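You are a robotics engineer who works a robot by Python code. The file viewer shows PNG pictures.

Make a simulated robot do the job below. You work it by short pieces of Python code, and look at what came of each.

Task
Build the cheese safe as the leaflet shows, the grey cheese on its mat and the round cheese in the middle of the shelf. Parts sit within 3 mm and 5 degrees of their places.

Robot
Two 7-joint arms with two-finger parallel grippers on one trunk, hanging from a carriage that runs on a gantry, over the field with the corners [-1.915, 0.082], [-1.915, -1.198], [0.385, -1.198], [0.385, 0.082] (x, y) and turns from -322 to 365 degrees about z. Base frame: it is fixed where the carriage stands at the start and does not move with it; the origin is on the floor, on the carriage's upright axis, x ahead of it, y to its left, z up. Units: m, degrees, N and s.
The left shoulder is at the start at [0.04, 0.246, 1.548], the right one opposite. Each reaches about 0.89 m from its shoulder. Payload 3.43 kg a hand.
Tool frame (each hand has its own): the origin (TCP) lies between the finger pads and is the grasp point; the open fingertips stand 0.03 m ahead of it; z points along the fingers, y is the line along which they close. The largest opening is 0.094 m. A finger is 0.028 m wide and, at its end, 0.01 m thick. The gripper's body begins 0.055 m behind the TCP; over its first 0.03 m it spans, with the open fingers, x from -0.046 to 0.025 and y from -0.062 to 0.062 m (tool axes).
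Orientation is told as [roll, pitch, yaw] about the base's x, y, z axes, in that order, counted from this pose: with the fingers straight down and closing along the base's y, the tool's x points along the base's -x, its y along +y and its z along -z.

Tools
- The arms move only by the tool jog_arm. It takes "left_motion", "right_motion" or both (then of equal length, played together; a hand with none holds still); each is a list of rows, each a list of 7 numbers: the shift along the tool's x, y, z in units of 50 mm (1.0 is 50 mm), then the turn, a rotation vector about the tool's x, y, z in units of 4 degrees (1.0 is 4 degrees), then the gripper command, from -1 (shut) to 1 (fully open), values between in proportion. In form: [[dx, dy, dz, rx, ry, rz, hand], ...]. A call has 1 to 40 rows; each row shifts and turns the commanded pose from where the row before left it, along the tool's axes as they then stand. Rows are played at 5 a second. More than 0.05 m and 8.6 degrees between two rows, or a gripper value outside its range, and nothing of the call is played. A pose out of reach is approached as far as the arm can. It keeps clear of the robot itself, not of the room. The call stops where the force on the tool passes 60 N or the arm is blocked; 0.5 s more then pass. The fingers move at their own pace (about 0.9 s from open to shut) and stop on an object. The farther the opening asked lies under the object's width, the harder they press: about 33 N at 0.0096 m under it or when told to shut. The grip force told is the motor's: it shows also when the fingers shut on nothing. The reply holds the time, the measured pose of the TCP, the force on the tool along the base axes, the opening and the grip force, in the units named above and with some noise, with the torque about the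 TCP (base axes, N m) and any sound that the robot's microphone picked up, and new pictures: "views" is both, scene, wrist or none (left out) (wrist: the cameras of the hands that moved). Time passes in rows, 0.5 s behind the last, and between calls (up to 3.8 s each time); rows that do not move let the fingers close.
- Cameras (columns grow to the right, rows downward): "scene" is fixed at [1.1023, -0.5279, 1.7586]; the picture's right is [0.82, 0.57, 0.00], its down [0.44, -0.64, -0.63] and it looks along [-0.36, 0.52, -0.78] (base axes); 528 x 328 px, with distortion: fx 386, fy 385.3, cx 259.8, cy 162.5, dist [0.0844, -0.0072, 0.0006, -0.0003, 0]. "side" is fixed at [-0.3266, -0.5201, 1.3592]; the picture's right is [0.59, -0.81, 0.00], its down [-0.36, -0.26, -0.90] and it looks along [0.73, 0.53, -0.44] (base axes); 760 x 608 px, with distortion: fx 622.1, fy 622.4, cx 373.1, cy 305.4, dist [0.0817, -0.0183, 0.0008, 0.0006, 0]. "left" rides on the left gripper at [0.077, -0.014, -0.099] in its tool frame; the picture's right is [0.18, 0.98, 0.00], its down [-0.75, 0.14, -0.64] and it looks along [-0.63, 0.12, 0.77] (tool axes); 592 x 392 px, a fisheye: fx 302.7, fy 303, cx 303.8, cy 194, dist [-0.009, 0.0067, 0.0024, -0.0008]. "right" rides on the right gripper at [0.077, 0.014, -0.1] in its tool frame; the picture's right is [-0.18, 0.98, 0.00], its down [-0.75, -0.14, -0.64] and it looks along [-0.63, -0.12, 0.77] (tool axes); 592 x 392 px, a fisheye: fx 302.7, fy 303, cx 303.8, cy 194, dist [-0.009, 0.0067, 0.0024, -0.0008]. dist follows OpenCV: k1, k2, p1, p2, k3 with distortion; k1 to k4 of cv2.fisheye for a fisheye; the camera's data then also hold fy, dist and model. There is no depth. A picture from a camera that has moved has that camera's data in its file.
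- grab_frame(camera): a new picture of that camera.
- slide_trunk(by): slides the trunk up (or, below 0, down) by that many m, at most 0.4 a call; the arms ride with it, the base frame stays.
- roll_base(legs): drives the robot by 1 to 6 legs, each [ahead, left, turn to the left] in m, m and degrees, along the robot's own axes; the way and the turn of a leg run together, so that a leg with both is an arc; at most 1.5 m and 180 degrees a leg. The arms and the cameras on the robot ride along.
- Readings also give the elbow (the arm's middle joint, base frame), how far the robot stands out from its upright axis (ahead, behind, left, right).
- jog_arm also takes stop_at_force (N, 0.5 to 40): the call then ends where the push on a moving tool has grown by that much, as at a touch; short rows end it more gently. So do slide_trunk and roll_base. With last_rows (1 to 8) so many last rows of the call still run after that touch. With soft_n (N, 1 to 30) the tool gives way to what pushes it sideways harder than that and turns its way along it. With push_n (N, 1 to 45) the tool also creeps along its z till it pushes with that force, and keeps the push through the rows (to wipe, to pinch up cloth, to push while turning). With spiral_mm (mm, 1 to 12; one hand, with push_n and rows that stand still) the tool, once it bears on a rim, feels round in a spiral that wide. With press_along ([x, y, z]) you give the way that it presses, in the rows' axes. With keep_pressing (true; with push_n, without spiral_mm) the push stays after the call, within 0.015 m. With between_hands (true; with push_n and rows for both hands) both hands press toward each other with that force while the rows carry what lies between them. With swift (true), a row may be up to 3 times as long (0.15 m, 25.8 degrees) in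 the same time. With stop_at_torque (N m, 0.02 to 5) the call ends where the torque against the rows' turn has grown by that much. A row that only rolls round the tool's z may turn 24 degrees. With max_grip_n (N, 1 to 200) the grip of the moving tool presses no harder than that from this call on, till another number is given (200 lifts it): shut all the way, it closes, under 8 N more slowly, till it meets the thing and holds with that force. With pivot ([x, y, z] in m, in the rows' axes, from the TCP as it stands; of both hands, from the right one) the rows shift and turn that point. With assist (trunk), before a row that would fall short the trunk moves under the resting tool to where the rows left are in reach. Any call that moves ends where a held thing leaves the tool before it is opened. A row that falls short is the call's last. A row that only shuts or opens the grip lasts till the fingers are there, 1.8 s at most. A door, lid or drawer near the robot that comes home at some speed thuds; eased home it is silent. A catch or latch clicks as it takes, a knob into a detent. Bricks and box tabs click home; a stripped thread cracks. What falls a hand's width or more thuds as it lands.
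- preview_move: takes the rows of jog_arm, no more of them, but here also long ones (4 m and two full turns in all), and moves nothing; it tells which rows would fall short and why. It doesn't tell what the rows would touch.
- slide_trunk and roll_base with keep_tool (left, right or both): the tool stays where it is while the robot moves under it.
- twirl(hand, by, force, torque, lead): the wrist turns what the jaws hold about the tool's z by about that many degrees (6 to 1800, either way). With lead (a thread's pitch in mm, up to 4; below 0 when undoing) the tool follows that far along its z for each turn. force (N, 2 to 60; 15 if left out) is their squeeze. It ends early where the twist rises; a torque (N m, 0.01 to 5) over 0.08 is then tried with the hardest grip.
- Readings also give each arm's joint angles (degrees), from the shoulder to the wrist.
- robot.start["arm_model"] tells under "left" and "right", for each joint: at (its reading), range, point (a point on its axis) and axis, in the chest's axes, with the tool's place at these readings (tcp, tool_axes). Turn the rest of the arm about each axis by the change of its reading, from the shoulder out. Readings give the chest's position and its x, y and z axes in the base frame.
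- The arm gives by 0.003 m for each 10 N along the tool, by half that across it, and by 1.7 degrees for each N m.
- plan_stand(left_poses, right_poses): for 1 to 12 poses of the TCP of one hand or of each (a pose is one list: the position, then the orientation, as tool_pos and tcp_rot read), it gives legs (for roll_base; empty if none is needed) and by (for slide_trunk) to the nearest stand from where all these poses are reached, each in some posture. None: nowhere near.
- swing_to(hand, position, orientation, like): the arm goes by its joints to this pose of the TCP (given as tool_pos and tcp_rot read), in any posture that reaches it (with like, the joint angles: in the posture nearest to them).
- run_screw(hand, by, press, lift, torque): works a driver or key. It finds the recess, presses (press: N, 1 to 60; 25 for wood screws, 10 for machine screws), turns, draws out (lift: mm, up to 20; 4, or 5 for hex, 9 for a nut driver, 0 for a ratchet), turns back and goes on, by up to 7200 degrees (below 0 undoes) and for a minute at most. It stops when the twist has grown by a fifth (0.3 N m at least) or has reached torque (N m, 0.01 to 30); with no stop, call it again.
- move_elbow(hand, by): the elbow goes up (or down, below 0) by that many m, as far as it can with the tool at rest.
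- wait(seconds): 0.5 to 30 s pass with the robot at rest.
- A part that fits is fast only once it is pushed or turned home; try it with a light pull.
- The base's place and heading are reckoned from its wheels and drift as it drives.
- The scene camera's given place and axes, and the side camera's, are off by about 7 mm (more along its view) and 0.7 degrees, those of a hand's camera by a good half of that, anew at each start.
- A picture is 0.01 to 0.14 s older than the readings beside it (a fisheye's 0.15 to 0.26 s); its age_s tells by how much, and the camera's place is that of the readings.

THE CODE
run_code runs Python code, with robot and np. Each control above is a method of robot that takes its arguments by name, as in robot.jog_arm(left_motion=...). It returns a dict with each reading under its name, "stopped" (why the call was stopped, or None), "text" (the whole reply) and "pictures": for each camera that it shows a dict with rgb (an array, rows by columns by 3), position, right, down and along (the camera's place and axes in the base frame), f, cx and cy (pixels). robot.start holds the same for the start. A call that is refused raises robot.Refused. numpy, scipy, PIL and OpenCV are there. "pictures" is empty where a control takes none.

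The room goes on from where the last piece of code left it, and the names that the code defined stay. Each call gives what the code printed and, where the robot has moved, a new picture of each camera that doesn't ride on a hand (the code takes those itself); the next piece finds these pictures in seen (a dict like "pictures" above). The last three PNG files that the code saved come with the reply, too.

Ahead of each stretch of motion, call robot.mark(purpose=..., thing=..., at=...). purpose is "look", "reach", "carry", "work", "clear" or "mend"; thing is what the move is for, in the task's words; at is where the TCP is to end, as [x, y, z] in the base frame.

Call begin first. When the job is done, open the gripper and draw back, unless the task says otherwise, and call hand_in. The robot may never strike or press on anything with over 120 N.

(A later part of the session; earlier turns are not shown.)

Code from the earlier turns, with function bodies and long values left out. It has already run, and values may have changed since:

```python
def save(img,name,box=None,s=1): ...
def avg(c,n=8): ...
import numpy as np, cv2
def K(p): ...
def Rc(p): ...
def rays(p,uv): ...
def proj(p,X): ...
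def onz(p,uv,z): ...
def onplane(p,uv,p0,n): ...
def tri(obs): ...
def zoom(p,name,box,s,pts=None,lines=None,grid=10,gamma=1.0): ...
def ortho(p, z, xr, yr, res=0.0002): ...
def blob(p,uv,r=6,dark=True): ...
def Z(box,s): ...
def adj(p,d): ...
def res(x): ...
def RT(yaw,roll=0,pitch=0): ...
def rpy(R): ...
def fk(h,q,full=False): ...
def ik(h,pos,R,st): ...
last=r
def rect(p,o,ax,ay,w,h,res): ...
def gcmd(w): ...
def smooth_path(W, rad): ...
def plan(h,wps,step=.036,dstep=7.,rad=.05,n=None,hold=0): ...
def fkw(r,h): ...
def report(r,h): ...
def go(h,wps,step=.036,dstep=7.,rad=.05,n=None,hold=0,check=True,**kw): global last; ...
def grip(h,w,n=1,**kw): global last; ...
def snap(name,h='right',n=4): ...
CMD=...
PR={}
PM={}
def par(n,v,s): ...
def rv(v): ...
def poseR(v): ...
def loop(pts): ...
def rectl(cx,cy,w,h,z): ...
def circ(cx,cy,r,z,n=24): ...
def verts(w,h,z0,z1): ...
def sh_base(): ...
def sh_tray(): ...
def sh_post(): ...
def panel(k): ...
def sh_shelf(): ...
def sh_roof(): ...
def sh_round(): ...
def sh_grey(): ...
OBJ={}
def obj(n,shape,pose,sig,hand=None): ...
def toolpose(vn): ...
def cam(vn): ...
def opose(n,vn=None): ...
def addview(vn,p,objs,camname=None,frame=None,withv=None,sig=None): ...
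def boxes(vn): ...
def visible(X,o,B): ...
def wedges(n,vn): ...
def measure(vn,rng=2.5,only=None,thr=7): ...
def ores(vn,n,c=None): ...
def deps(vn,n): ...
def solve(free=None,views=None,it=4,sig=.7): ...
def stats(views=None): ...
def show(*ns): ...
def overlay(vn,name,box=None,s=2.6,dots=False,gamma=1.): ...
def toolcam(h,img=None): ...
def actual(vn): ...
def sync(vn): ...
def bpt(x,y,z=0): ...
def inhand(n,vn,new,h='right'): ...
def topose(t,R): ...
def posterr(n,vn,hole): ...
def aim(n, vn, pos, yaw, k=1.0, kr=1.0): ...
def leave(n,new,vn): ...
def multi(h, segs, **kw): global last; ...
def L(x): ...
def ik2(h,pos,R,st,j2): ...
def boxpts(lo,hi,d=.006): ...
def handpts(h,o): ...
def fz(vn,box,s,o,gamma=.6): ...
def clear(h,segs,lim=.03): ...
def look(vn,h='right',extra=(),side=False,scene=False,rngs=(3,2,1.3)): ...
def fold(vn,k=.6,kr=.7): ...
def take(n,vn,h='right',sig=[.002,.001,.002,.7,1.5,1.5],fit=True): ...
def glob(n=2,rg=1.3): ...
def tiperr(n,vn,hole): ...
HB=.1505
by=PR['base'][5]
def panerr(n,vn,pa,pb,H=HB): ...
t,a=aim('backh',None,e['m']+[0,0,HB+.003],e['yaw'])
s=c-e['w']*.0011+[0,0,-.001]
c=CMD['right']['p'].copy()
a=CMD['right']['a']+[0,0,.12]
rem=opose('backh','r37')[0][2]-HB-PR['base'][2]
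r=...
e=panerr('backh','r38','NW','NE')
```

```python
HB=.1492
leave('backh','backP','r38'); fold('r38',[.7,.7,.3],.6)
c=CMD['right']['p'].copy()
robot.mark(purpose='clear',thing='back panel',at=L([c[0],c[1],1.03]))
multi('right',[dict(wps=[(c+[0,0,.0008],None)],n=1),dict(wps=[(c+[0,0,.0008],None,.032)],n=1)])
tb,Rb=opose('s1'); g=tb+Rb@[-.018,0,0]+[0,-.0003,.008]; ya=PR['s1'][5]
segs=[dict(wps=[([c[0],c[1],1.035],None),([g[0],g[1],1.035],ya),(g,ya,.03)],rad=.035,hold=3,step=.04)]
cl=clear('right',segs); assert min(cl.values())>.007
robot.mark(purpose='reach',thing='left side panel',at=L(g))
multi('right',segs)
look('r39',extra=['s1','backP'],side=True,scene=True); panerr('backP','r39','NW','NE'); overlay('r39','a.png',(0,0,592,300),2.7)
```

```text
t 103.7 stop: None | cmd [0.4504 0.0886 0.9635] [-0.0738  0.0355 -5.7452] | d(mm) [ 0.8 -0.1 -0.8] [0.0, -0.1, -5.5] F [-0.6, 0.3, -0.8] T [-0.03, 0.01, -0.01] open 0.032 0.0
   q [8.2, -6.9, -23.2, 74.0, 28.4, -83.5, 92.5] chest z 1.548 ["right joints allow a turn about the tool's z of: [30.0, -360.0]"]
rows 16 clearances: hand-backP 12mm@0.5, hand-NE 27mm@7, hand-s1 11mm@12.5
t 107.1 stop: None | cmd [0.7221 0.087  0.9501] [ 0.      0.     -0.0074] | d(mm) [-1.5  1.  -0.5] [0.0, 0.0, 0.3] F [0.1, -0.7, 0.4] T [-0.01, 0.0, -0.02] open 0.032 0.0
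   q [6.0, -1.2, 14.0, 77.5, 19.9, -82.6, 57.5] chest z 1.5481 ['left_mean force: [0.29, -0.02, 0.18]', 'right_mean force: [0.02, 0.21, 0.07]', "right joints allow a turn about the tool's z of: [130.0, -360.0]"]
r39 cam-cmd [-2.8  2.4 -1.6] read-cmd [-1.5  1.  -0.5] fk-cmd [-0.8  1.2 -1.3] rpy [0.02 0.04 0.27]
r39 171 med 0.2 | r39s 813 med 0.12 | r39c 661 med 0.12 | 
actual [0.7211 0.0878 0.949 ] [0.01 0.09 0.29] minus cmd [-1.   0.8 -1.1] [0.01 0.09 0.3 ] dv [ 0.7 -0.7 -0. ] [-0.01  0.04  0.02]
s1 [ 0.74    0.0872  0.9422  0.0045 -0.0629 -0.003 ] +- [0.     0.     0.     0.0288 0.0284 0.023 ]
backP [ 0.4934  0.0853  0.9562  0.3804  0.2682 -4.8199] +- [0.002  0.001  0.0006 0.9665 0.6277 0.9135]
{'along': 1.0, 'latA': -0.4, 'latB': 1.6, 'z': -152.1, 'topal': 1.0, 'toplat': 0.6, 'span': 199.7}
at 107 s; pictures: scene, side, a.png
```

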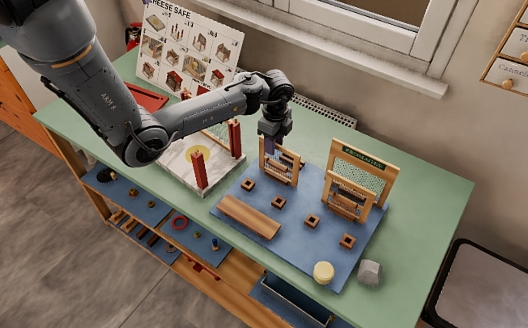

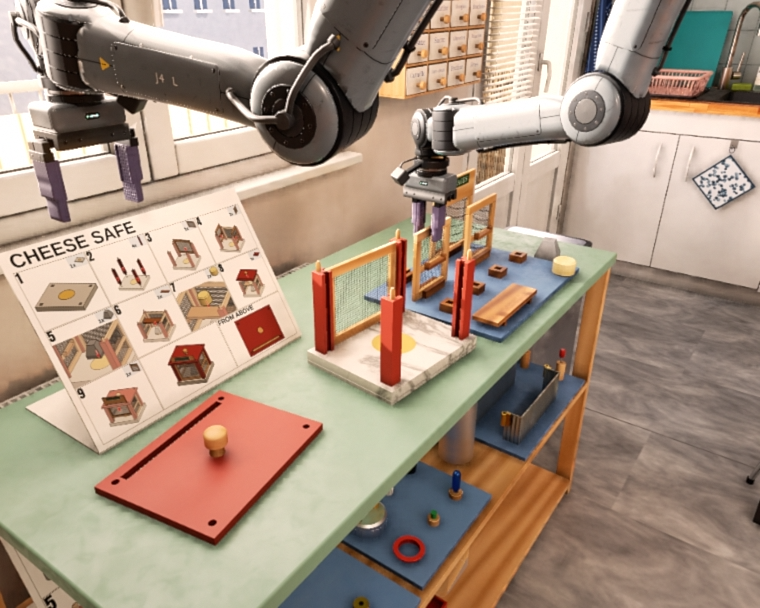

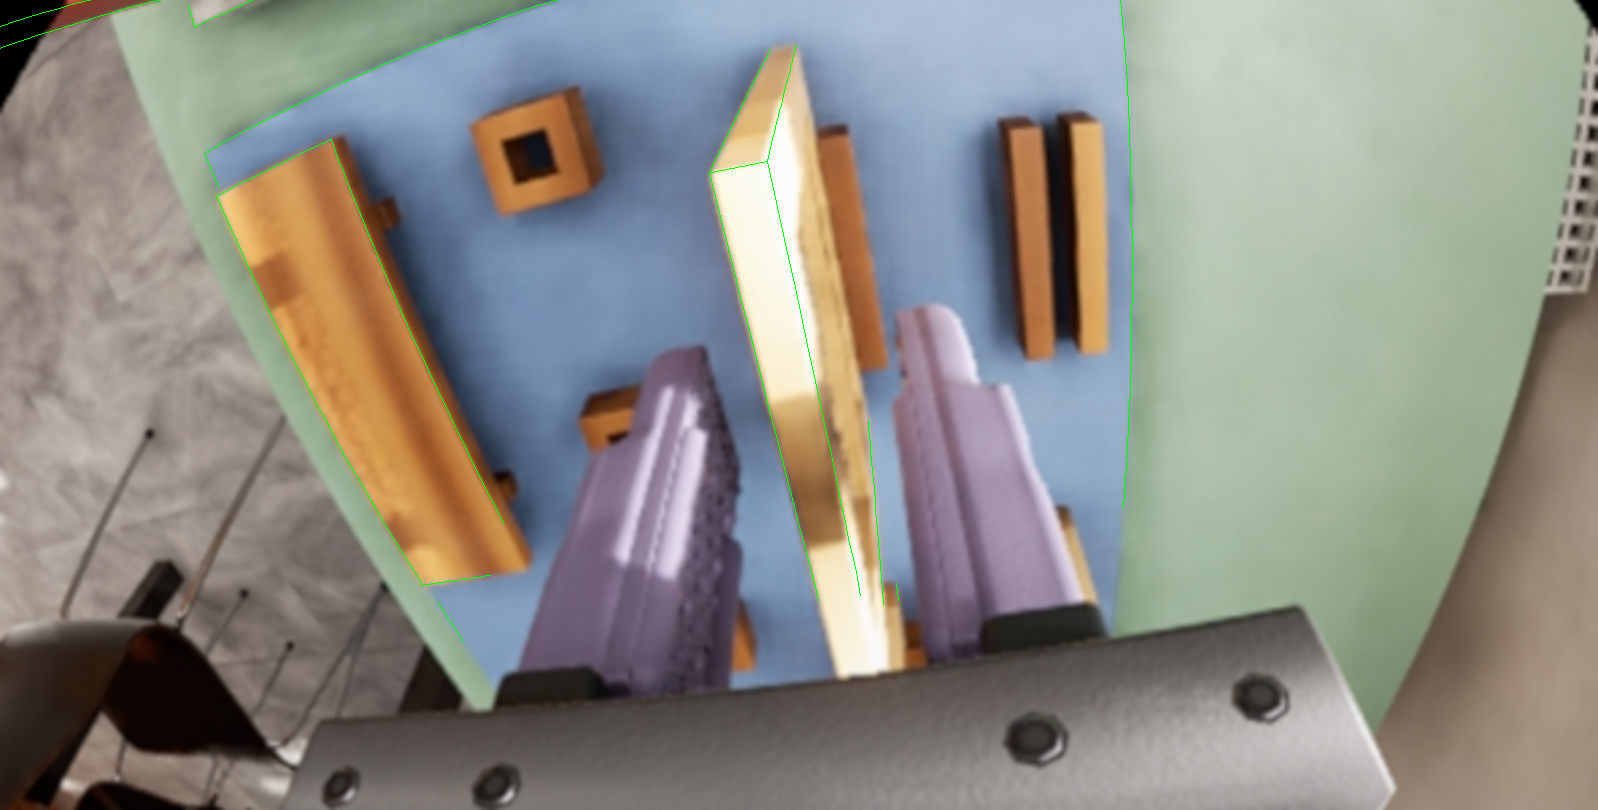

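```python
fold('r39',.6,.6); c=CMD['right']['p'].copy(); g=np.array([c[0],.087,.9499])
multi('right',[dict(wps=[(g,[0,0,.05],.02)],n=1,hold=1),dict(wps=[(g,None,0)],n=1,hold=1)])
look('r40'); assert .005<last['right_opening']<.009
take('s1','r40',sig=[.001,.001,.001,.7,.5,1]); fold('r40',.5,.5)
PR['s1h'][3]=PM['s1h'][3]=0
c=CMD['right']['p'].copy(); mid=(PR['SW'][:3]+PR['NW'][:3])/2; ux=rv([0,0,np.radians(by)])[:,0]
t,a=aim('s1h',None,mid+[0,0,HB+.008],by+90); print(t,a)
segs=[dict(wps=[(c+[0,0,.03],None)],n=3),dict(wps=[(c+[0,-.005,.05],None),([.68,.005,1.07],5),([.56,-.003,1.115],30),(t+ux*.022,a)],step=.03,rad=.04,hold=3)]
cl=clear('right',segs); assert all(v>.008 for k,v in cl.items() if k[1] not in('tray','table'))
robot.mark(purpose='carry',thing='left side panel',at=L(t-[0,0,.158]))
r=multi('right',segs); assert not r['stopped']
look('r41',extra=['s1h','NW','SW','backP'],side=True,scene=False); panerr('s1h','r41','SW','NW',HB); overlay('r41','a.png',(0,0,592,300),2.7); overlay('r41s','b.png',(290,150,430,320),7)
```

```text
t 108.3 stop: None | cmd [0.7215 0.087  0.9499] [0.   0.   0.05] | d(mm) [-0.2  1.1 -0.8] [0.0, 0.0, 0.2] F [0.4, -0.5, 0.2] T [0.02, -0.05, -0.01] open 0.007 33.1
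   q [5.5, -0.6, 14.1, 78.1, 15.4, -83.0, 61.7] chest z 1.5485 ['left_mean force: [-0.09, 0.08, -0.01]', 'right_mean force: [-0.16, -0.21, 0.54]', "right joints allow a turn about the tool's z of: [130.0, -360.0]"]
r40 cam-cmd [-0.4  1.2 -1.6] read-cmd [-0.2  1.1 -0.8] fk-cmd [-1.   0.1  0.6] rpy [-0.04  0.14  0.18]
r40 155 med 0.17 | 
actual [0.722  0.0878 0.9496] [-0.03  0.11  0.28] minus cmd [ 0.5  0.8 -0.3] [-0.03  0.11  0.23] dv [1.  0.1 0.3] [ 0.01 -0.02  0.1 ]
in hand [ 0.0182 -0.0003 -0.0076 -0.6621 -0.5338 -0.5855]
[0.3838 0.001  1.1226] [ 0.      0.5338 85.1784]
rows 25 clearances: held-tray 3mm@0.5, held-table 10mm@0.5, held-NE 4mm@15, held-backP 6mm@18.5, held-SW 9mm@22, held-NW 8mm@22
Traceback (most recent call last):
  File "code59", line 10, in <module>
    cl=clear('right',segs); assert all(v>.008 for k,v in cl.items() if k[1] not in('tray','table'))
                                   ~~~^^^^^^^^^^^^^^^^^^^^^^^^^^^^^^^^^^^^^^^^^^^^^^^^^^^^^^^^^^^^^
AssertionError
at 108 s; pictures: scene, side
```

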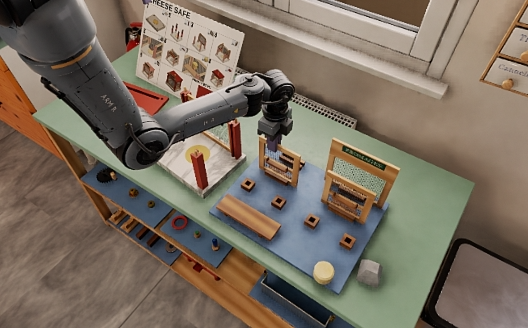

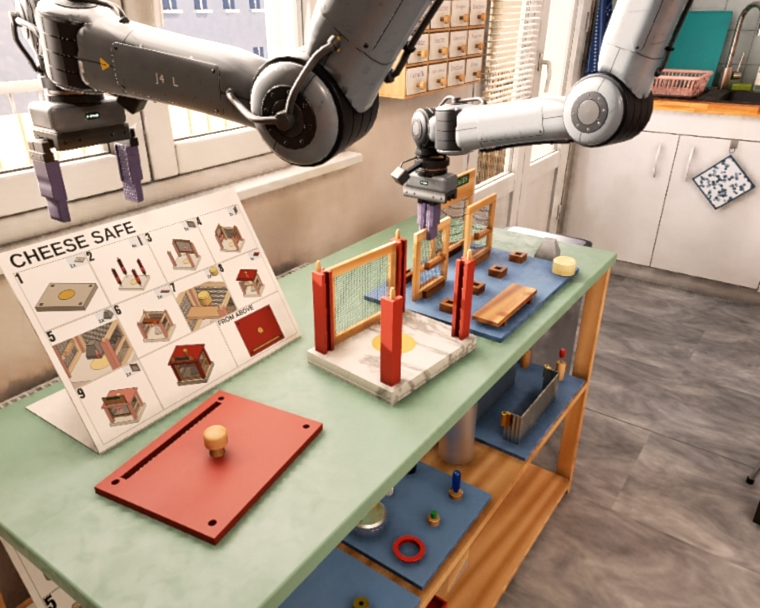

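```python
PR['s1h'][3:]=PM['s1h'][3:]=[0,-.17,0]
t,a=aim('s1h',None,mid+[0,0,HB+.009],by+90); print(t,a)
segs=[dict(wps=[(c+[0,0,.03],None)],n=3),dict(wps=[(c+[0,-.005,.05],None),([.69,.0,1.07],2),([.53,-.018,1.118],18),([.45,-.03,1.125],70),(t+ux*.022,a)],step=.03,rad=.04,hold=3)]
cl=clear('right',segs); assert all(v>.008 for k,v in cl.items() if k[1] not in('tray','table'))
robot.mark(purpose='carry',thing='left side panel',at=L(t-[0,0,.158]))
r=multi('right',segs); assert not r['stopped']
look('r41',extra=['s1h','NW','SW','backP'],side=True,scene=False); panerr('s1h','r41','SW','NW',HB); overlay('r41','a.png',(0,0,592,300),2.7); overlay('r41s','b.png',(290,150,430,320),7)
```

```text
[0.3836 0.001  1.1235] [ 0.      0.17   84.5929]
rows 27 clearances: held-tray 3mm@0.5, held-table 10mm@0.5, held-backP 9mm@24, held-SW 10mm@24, held-NW 9mm@24
t 113.8 stop: None | cmd [ 0.4055 -0.0011  1.1235] [ 0.      0.17   84.5929] | d(mm) [1.2 1.8 1. ] [-0.1, -0.1, 84.6] F [0.9, 0.1, -0.2] T [0.0, -0.01, 0.01] open 0.007 33.5
   q [-0.2, -1.7, -31.7, 110.8, -4.4, -111.7, 42.4] chest z 1.5486 ['left_mean force: [-0.24, -0.07, -0.13]', 'right_mean force: [-0.54, 0.1, -0.64]', "right joints allow a turn about the tool's z of: [150.0, -20.0]"]
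r41 cam-cmd [-1.3  1.4 -0.6] read-cmd [1.2 1.8 1. ] fk-cmd [-1.3  0.1  0.3] rpy [-0.07 -0.02 84.53]
r41 771 med 0.16 | r41s 850 med 0.12 | 
actual [ 0.4057 -0.0002  1.1236] [-0.17  0.01 84.66] minus cmd [0.1 0.9 0.1] [-0.17 -0.16  0.07] dv [ 0.6 -0.2 -0.1] [-0.04 -0.1   0.13]
s1h [ 0.0188  0.     -0.0072  0.0207  0.1193 -0.168 ] +- [0.0002 0.0002 0.0003 0.1348 0.171  0.1574]
NW [ 0.393   0.0943  0.9576 -0.1441 -0.0974 85.4358] +- [0.0001 0.     0.0001 0.0414 0.0448 0.2237]
SW [  0.3782  -0.056    0.9576   0.0533  -0.0742 174.6416] +- [0.0001 0.0001 0.0001 0.0379 0.0367 0.1369]
backP [ 0.4934  0.0849  0.9564  0.5645  0.214  -5.0655] +- [0.002  0.0006 0.0005 0.9488 0.5042 0.6226]
{'along': 1.2, 'latA': -22.3, 'latB': -22.0, 'z': 9.7, 'topal': 1.5, 'toplat': -21.7, 'span': 151.0}
at 114 s; pictures: scene, side, a.png, b.png
```

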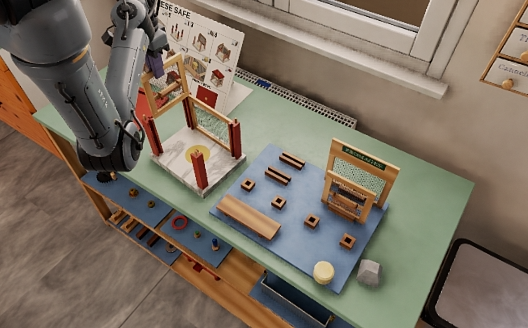

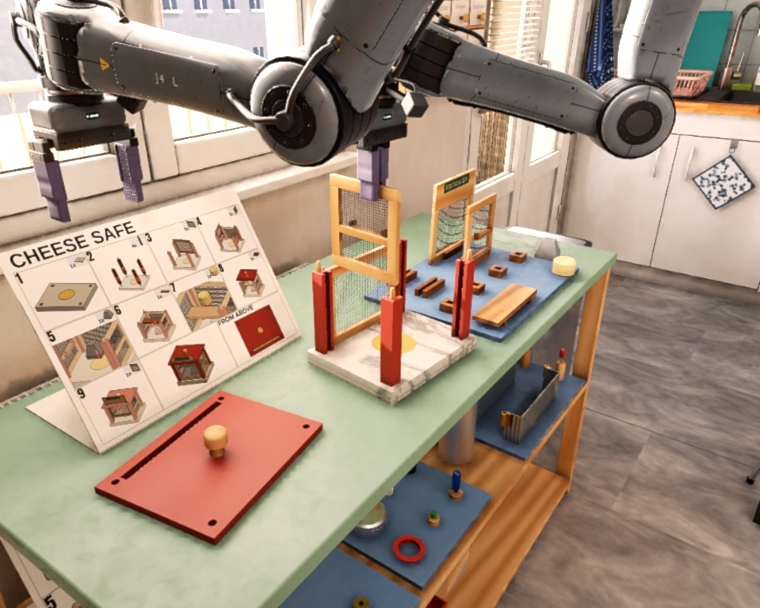

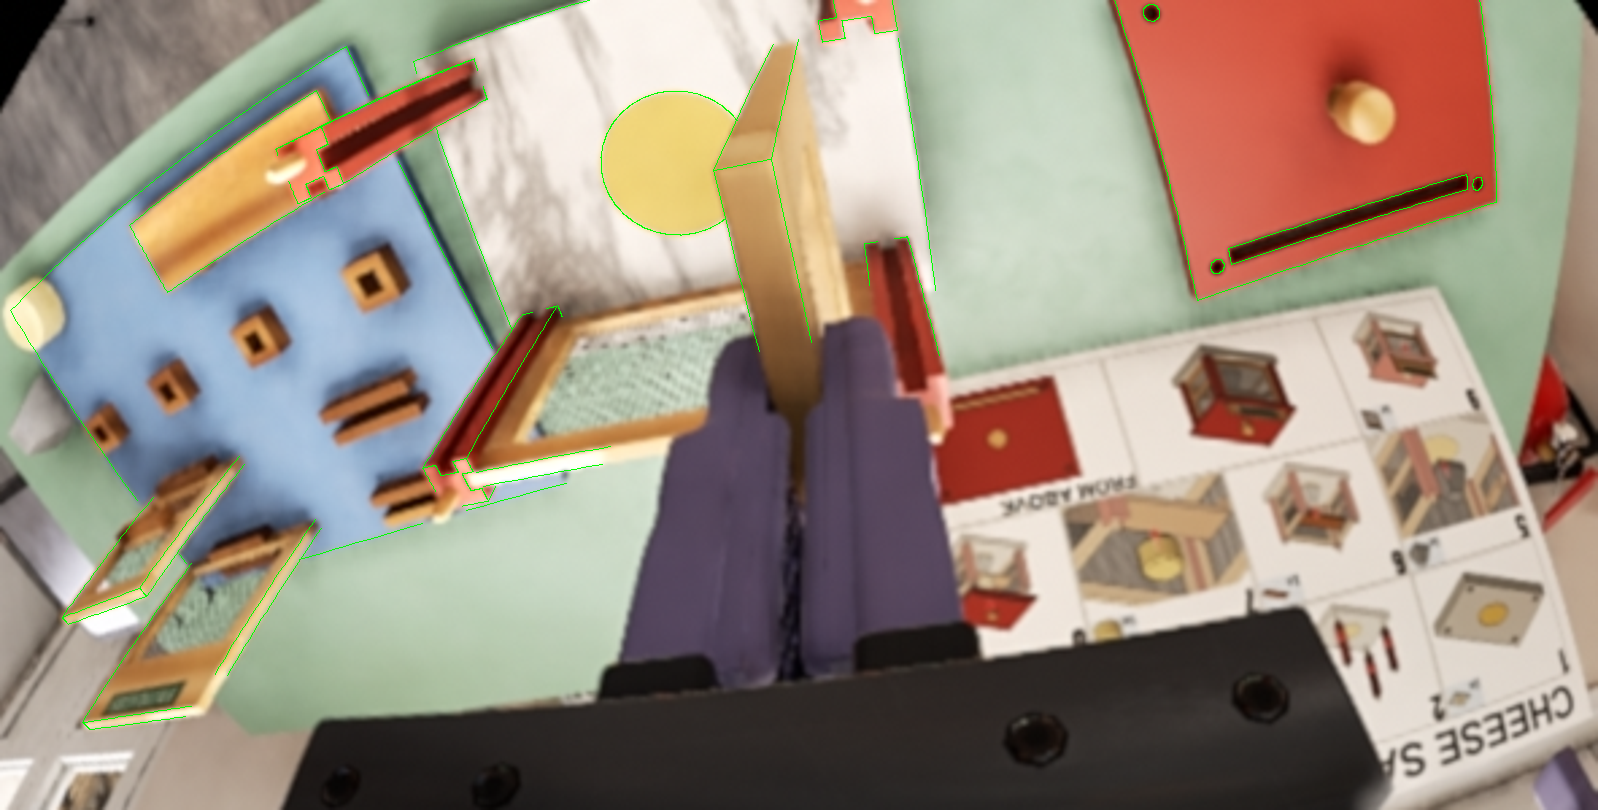

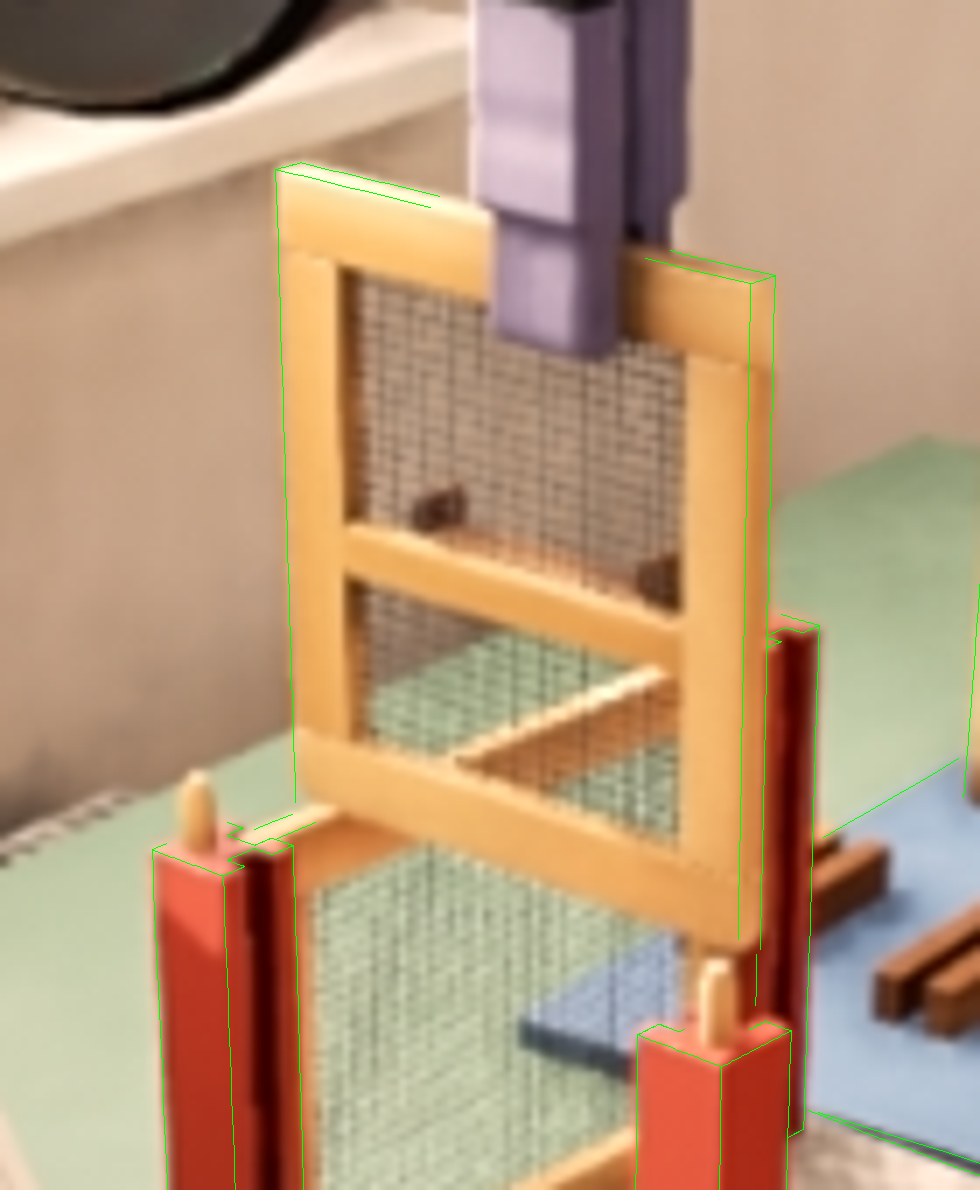

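```python
NV=[41]
def nv(): NV[0]+=1; return 'r%d'%NV[0]
def align(n,vn,pa,pb,H,zgap=.003,tol=.0011,extra=()):
    e=panerr(n,vn,pa,pb,H); fold(vn,.65,.5)
    t,a=aim(n,None,e['m']+[0,0,H+zgap],e['yaw']); a=CMD['right']['a']+.7*(a-CMD['right']['a'])
    multi('right',[dict(wps=[(t,a)],step=.012,hold=2)])
    for i in range(3):
        vn=nv(); look(vn,extra=[n]+list(extra),side=True); e=panerr(n,vn,pa,pb,H)
        if max(abs(e['latA']),abs(e['latB']),abs(e['along']))<tol: return vn,e,True
        if i==2: break
        d=-.7*(e['u']*e['along']+e['w']*(e['latA']+e['latB'])/2); dy=-.55*np.degrees((e['latB']-e['latA'])/PR['d_'+OBJ[n][0]][0])
        multi('right',[dict(wps=[(CMD['right']['p']+d+[0,0,-.0005],CMD['right']['a']+[0,0,dy])],n=1,hold=1)])
    return vn,e,False
vn,e,ok=align('s1h','r41','SW','NW',HB)
if ok:
    c=CMD['right']['p'].copy(); d=-.5*(e['u']*e['along']+e['w']*(e['latA']+e['latB'])/2)
    robot.mark(purpose='work',thing='left side panel',at=L(c-[0,0,.154]))
    r=multi('right',[dict(wps=[(c+d+[0,0,-.002],None),(c+d+[0,0,-.025],None)],step=.005,rad=.001)],stop_at_force=5)
    vn=nv(); look(vn,side=True); e=panerr('s1h',vn,'SW','NW',HB)
overlay(vn,'a.png',(240,0,340,80),12); overlay(vn+'s','b.png',(300,230,420,320),10)
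```

```text
{'along': 1.2, 'latA': -22.3, 'latB': -22.0, 'z': 9.7, 'topal': 1.5, 'toplat': -21.7, 'span': 151.0}
t 115.1 stop: None | cmd [0.3839 0.0004 1.1169] [-0.0407 -0.056  84.5675] | d(mm) [ 0.4 -0.1 -0. ] [-0.1, -0.1, 84.5] F [0.5, 0.0, -0.7] T [0.0, 0.0, 0.02] open 0.007 33.3
   q [1.4, -2.5, -34.4, 107.7, -4.1, -110.4, 45.0] chest z 1.5486 ['left_mean force: [0.22, -0.05, 0.1]', 'right_mean force: [0.32, -0.24, -0.93]', "right joints allow a turn about the tool's z of: [150.0, -20.0]"]
r42 cam-cmd [-1.1  0.1 -0.6] read-cmd [ 0.4 -0.1 -0. ] fk-cmd [-0.8 -0.7  0.6] rpy [-0.04 -0.07 84.47]
r42 780 med 0.15 | r42s 857 med 0.11 | 
actual [0.3842 0.0002 1.1169] [-0.18 -0.02 84.55] minus cmd [ 0.4 -0.3 -0. ] [-0.14  0.04 -0.02] dv [ 0.9 -0.  -0. ] [-0.07 -0.13  0.08]
s1h [ 0.0188  0.0001 -0.0071 -0.0168  0.1362 -0.1718] +- [0.0001 0.0001 0.0002 0.0974 0.124  0.1085]
{'along': -0.5, 'latA': -0.9, 'latB': -0.9, 'z': 3.0, 'topal': -0.2, 'toplat': -0.4, 'span': 151.0}
t 117.1 stop: None | cmd [0.3835 0.0007 1.0919] [-0.0407 -0.056  84.5675] | d(mm) [ 0.1 -0.5 -0.7] [-0.1, -0.1, 84.5] F [-0.3, 0.6, -0.5] T [0.01, -0.05, -0.03] open 0.007 32.5
   q [0.7, -1.7, -34.7, 104.7, -4.0, -106.5, 45.2] chest z 1.5486 ["right joints allow a turn about the tool's z of: [170.0, -30.0]"]
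r43 cam-cmd [-1.7 -0.5 -1.8] read-cmd [ 0.1 -0.5 -0.7] fk-cmd [-0.8 -2.1 -0. ] rpy [-0.2  -0.03 84.55]
r43 771 med 0.16 | r43s 841 med 0.12 | 
actual [ 0.3833 -0.0006  1.0925] [-0.23 -0.02 84.56] minus cmd [-0.1 -1.3  0.6] [-0.19  0.04 -0.01] dv [ 0.6 -0.3  1.4] [-0.02 -0.03  0.01]
{'along': -1.3, 'latA': -0.1, 'latB': -0.1, 'z': -21.4, 'topal': -1.1, 'toplat': 0.5, 'span': 151.0}
at 117 s; pictures: scene, side, a.png, b.png
```

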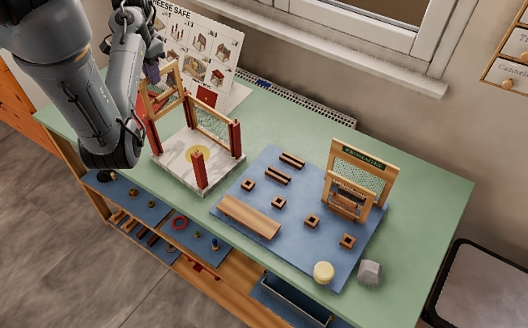

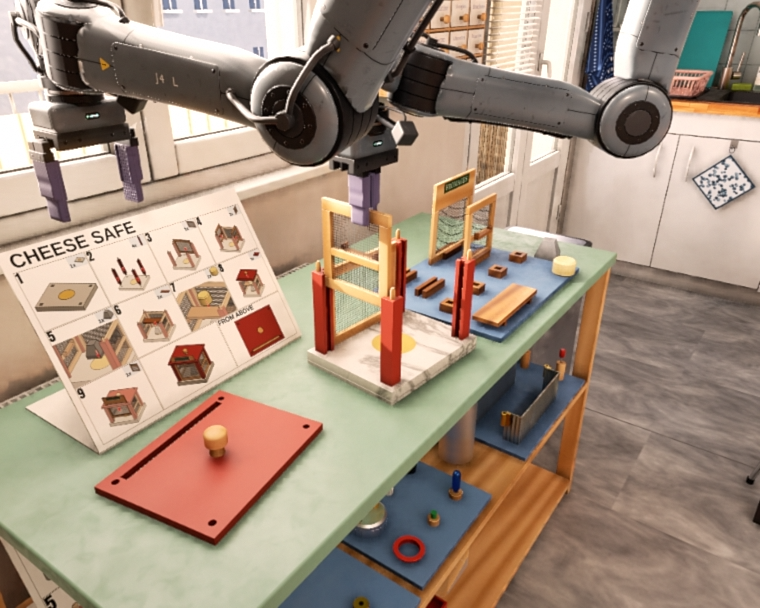

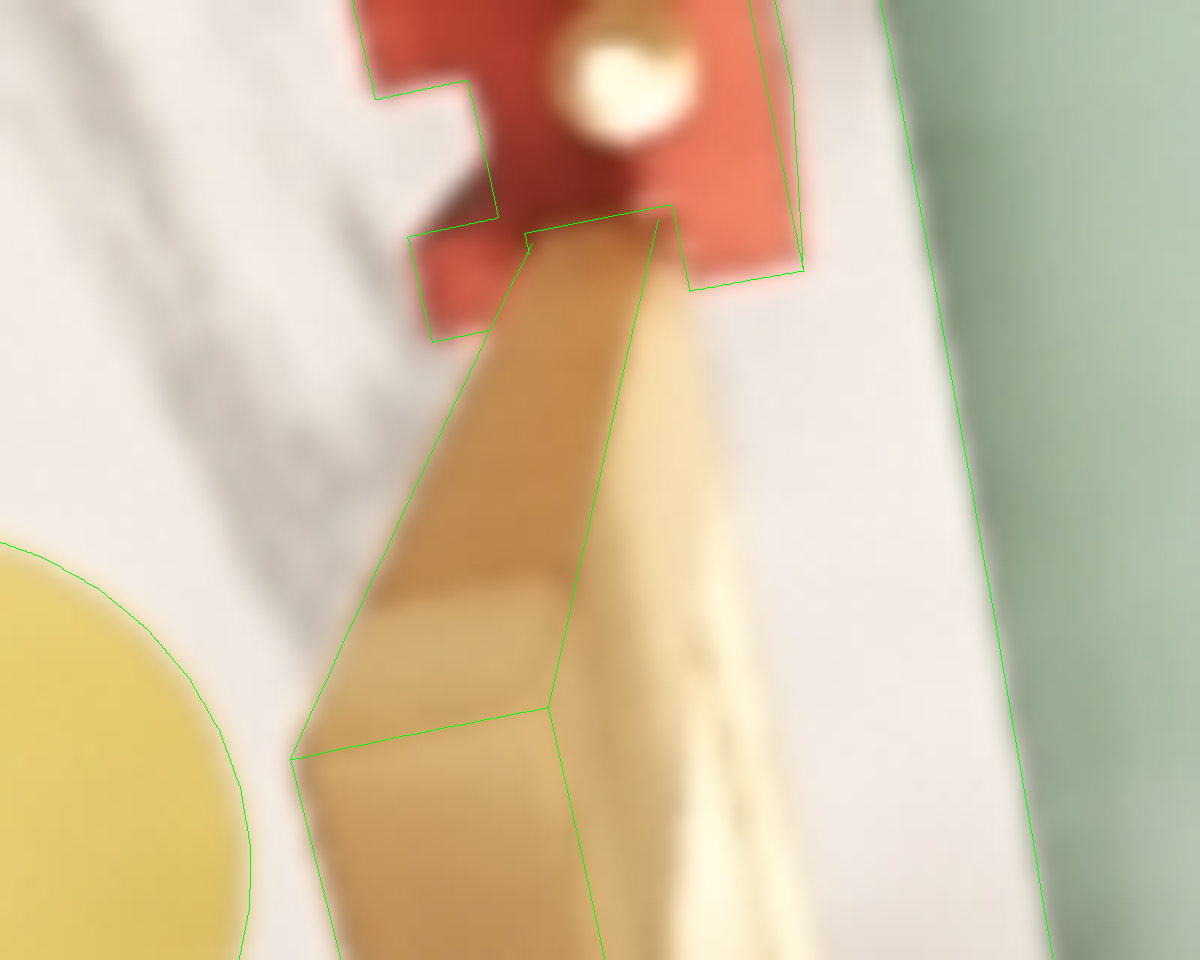

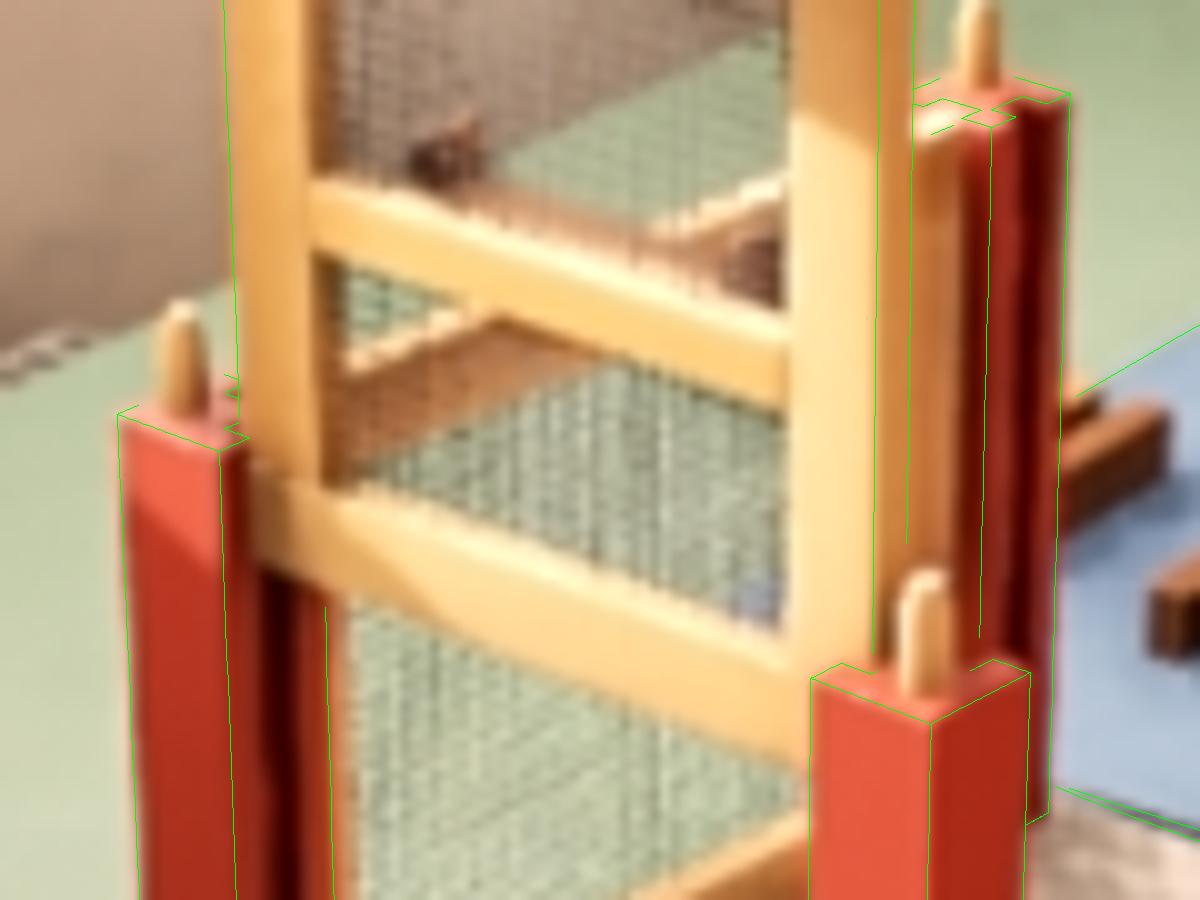

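```python
c=CMD['right']['p'].copy(); a=CMD['right']['a']+[.1,0,0]; rem=opose('s1h',vn)[0][2]-HB-PR['base'][2]; print(rem)
d=e['u']*.0007-e['w']*.0002
r=multi('right',[dict(wps=[(c+d+[0,0,-.01],a),(c+d+[0,0,-rem-.0016],a)],step=.005,hold=2)],stop_at_force=7)
vn=nv(); look(vn,side=True); e=panerr('s1h',vn,'SW','NW',HB); print('top over base',opose('s1h',vn)[0][2]-PR['base'][2]); overlay(vn,'a.png',(0,0,592,300),2.7); overlay(vn+'s','b.png',(295,210,485,400),6)
```

```text
0.12946514815732346
t 123.5 stop: stopped in row 29 (right hand): the force on the tool changed by as much as was asked; the commanded pose now lies on the row's line, as far along as the tool got | cmd [0.3837 0.0014 0.9608] [ 0.0593 -0.056  84.5675] | d(mm) [0.3 0.3 2.9] [-0.1, -0.1, 84.5] F [-0.3, 0.0, 0.3] T [-0.04, 0.04, 0.02] open 0.007 32.9
   q [1.2, -0.5, -35.8, 84.8, -3.0, -86.2, 45.4] chest z 1.5485 ["right joints allow a turn about the tool's z of: [120.0, -360.0]", "stopped in row 29 (right hand): the force on the tool changed by as much as was asked; the commanded pose now lies on the row's line, as far along as the tool got"]
r44 cam-cmd [0.2 0.3 2.3] read-cmd [0.3 0.3 2.9] fk-cmd [-1.6 -1.4  3.7] rpy [-0.16 -0.04 84.62]
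r44 549 med 0.18 | r44s 714 med 0.12 | 
actual [0.3835 0.0003 0.9636] [-0.2  -0.11 84.59] minus cmd [-0.3 -1.1  2.7] [-0.26 -0.06  0.02] dv [ 0.1 -0.8 -0.2] [ 0.07 -0.05 -0.03]
{'along': -0.1, 'latA': 0.4, 'latB': 0.5, 'z': -150.3, 'topal': -0.1, 'toplat': 0.4, 'span': 151.0}
top over base 0.14976616969182688
at 123 s; pictures: scene, side, a.png, b.png
```

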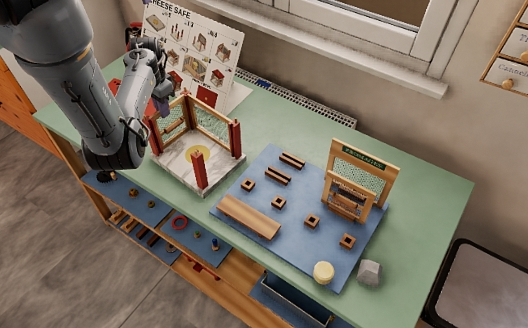

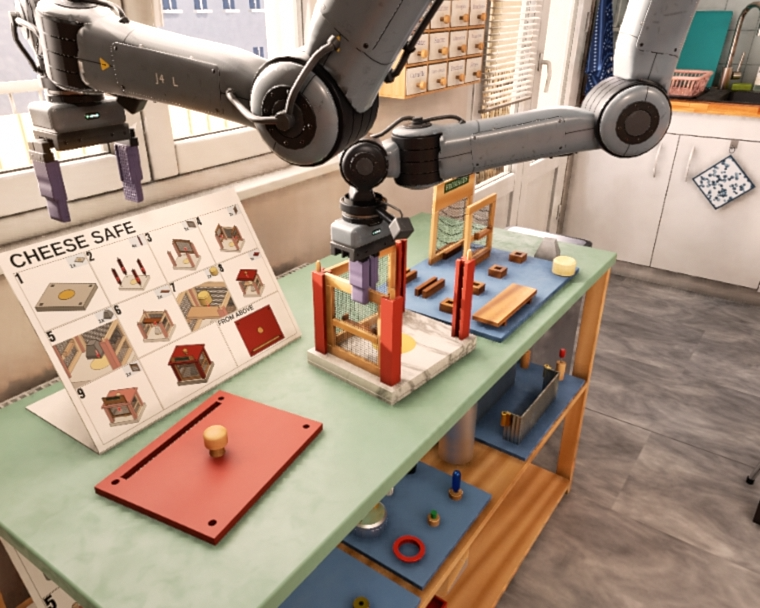

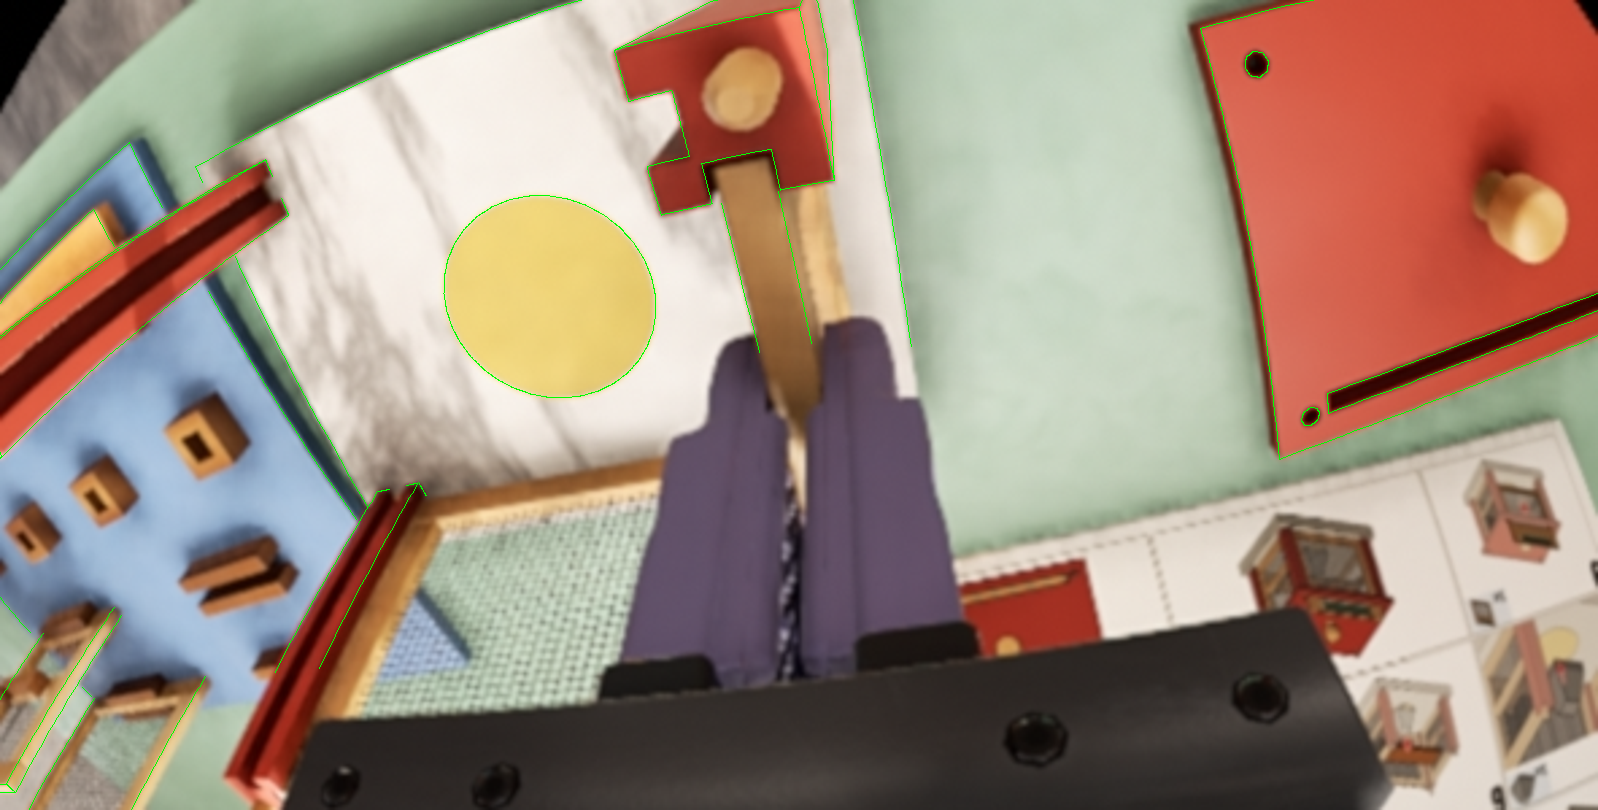

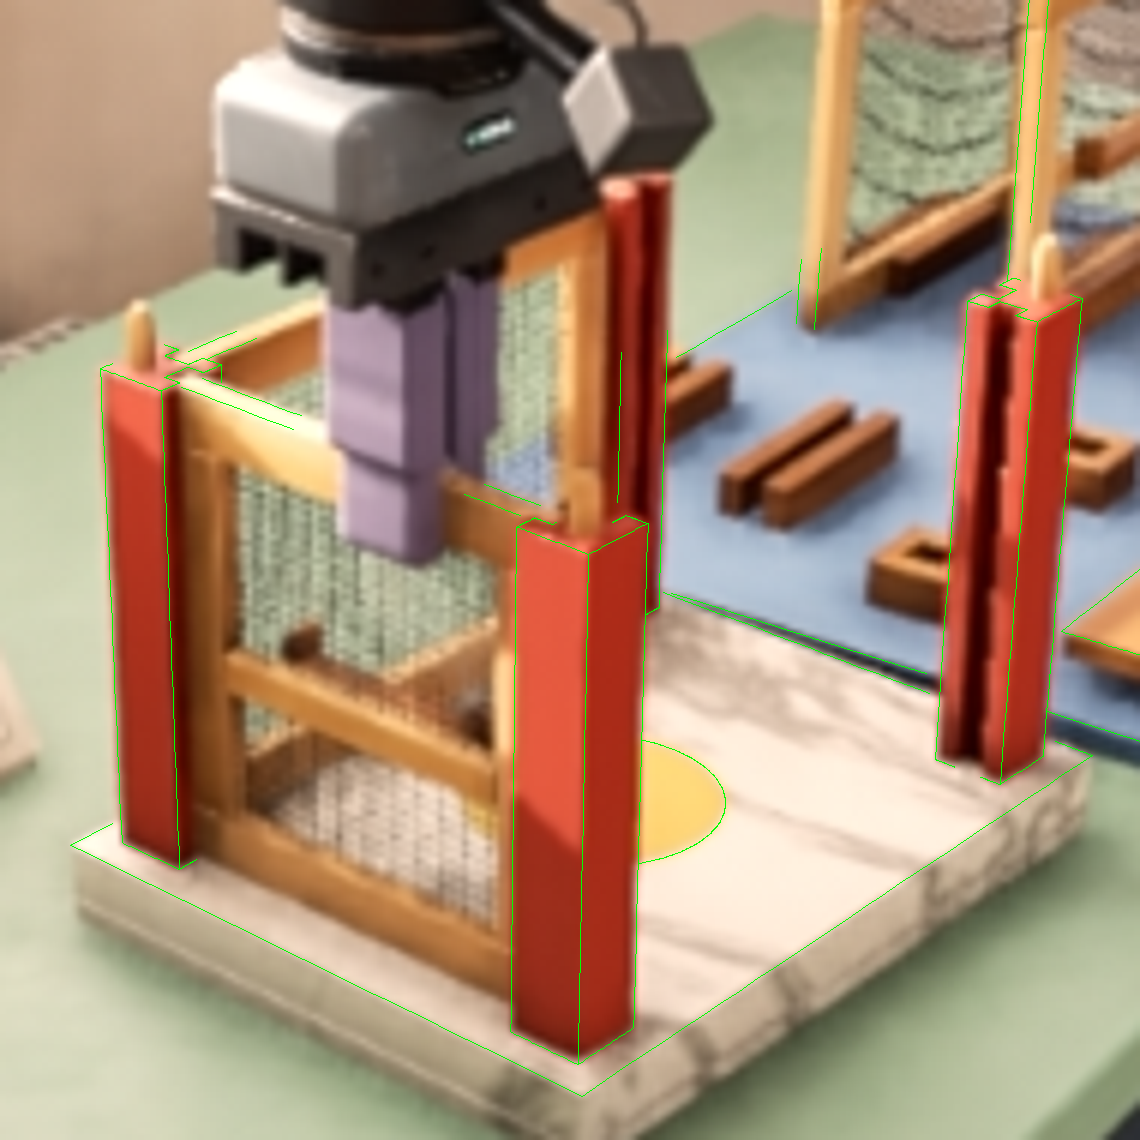

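```python
leave('s1h','sideW',vn); fold(vn,[.7,.7,1],.6)
c=CMD['right']['p'].copy()
robot.mark(purpose='clear',thing='left side panel',at=L([c[0],c[1],1.03]))
multi('right',[dict(wps=[(c,None,.032)],n=1)])
tb,Rb=opose('s2'); g=tb+Rb@[.018,0,0]+[0,.0002,.008]; ya=PR['s2'][5]+180
segs=[dict(wps=[([c[0],c[1],1.04],None),([g[0],g[1],1.04],ya),(g,ya,.032)],rad=.035,hold=3,step=.042)]
cl=clear('right',segs); assert min(cl.values())>.007
robot.mark(purpose='reach',thing='right side panel',at=L(g))
multi('right',segs)
vn=nv(); look(vn,extra=['s2','sideW'],side=True,scene=False); panerr('sideW',vn,'SW','NW',HB); overlay(vn,'a.png',(0,0,592,300),2.7)
```

```text
t 124.2 stop: None | cmd [0.3835 0.0007 0.9636] [-0.0973 -0.091  84.5811] | d(mm) [0.5 0.9 0. ] [-0.1, -0.1, 84.5] F [0.0, 0.0, 0.4] T [-0.03, -0.01, 0.02] open 0.0317 0.1
   q [1.2, -0.5, -35.7, 84.8, -3.0, -86.2, 45.4] chest z 1.5486 ['left_mean force: [0.31, 0.24, 0.13]', 'right_mean force: [-0.18, -0.17, -0.16]', "right joints allow a turn about the tool's z of: [120.0, -360.0]"]
rows 23 clearances: hand-sideW 12mm@0.5, hand-s2 12mm@19, hand-front 18mm@20
t 128.9 stop: None | cmd [0.9786 0.0882 0.9496] [  0.       0.     180.2841] | d(mm) [0.3 2.  1.5] [0.0, -0.2, -179.9] F [-0.2, -0.3, 0.1] T [0.03, 0.0, 0.01] open 0.0317 0.1
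   q [23.5, 29.8, 26.6, 34.7, -34.7, -66.2, -93.7] chest z 1.5486 ['left_mean force: [-0.07, 0.04, 0.07]', 'right_mean force: [0.26, -0.23, -0.27]', "right joints allow a turn about the tool's z of: [360.0, -100.0]"]
r45 cam-cmd [-0.1  1.5  1. ] read-cmd [0.3 2.  1.5] fk-cmd [-1.9  0.9  1.8] rpy [   0.02   -0.08 -179.95]
r45 107 med 0.33 | r45s 818 med 0.13 | 
actual [0.9784 0.0901 0.9512] [ -0.    -0.12 179.96] minus cmd [-0.3  1.9  1.6] [-0.   -0.12 -0.33] dv [0.3 0.4 0.2] [ 0.03  0.04 -0.09]
s2 [ 0.9606  0.0879  0.9416 -0.0214  0.0247  0.2689] +- [0.0001 0.0001 0.0001 0.0432 0.0631 0.0254]
sideW [ 0.3853  0.019   0.9566 -0.1369 -0.8603 84.5032] +- [0.0013 0.002  0.0008 0.803  0.9683 1.2908]
{'along': -0.1, 'latA': 0.1, 'latB': 0.4, 'z': -150.1, 'topal': -0.1, 'toplat': 0.3, 'span': 151.0}
at 129 s; pictures: scene, side, a.png
```

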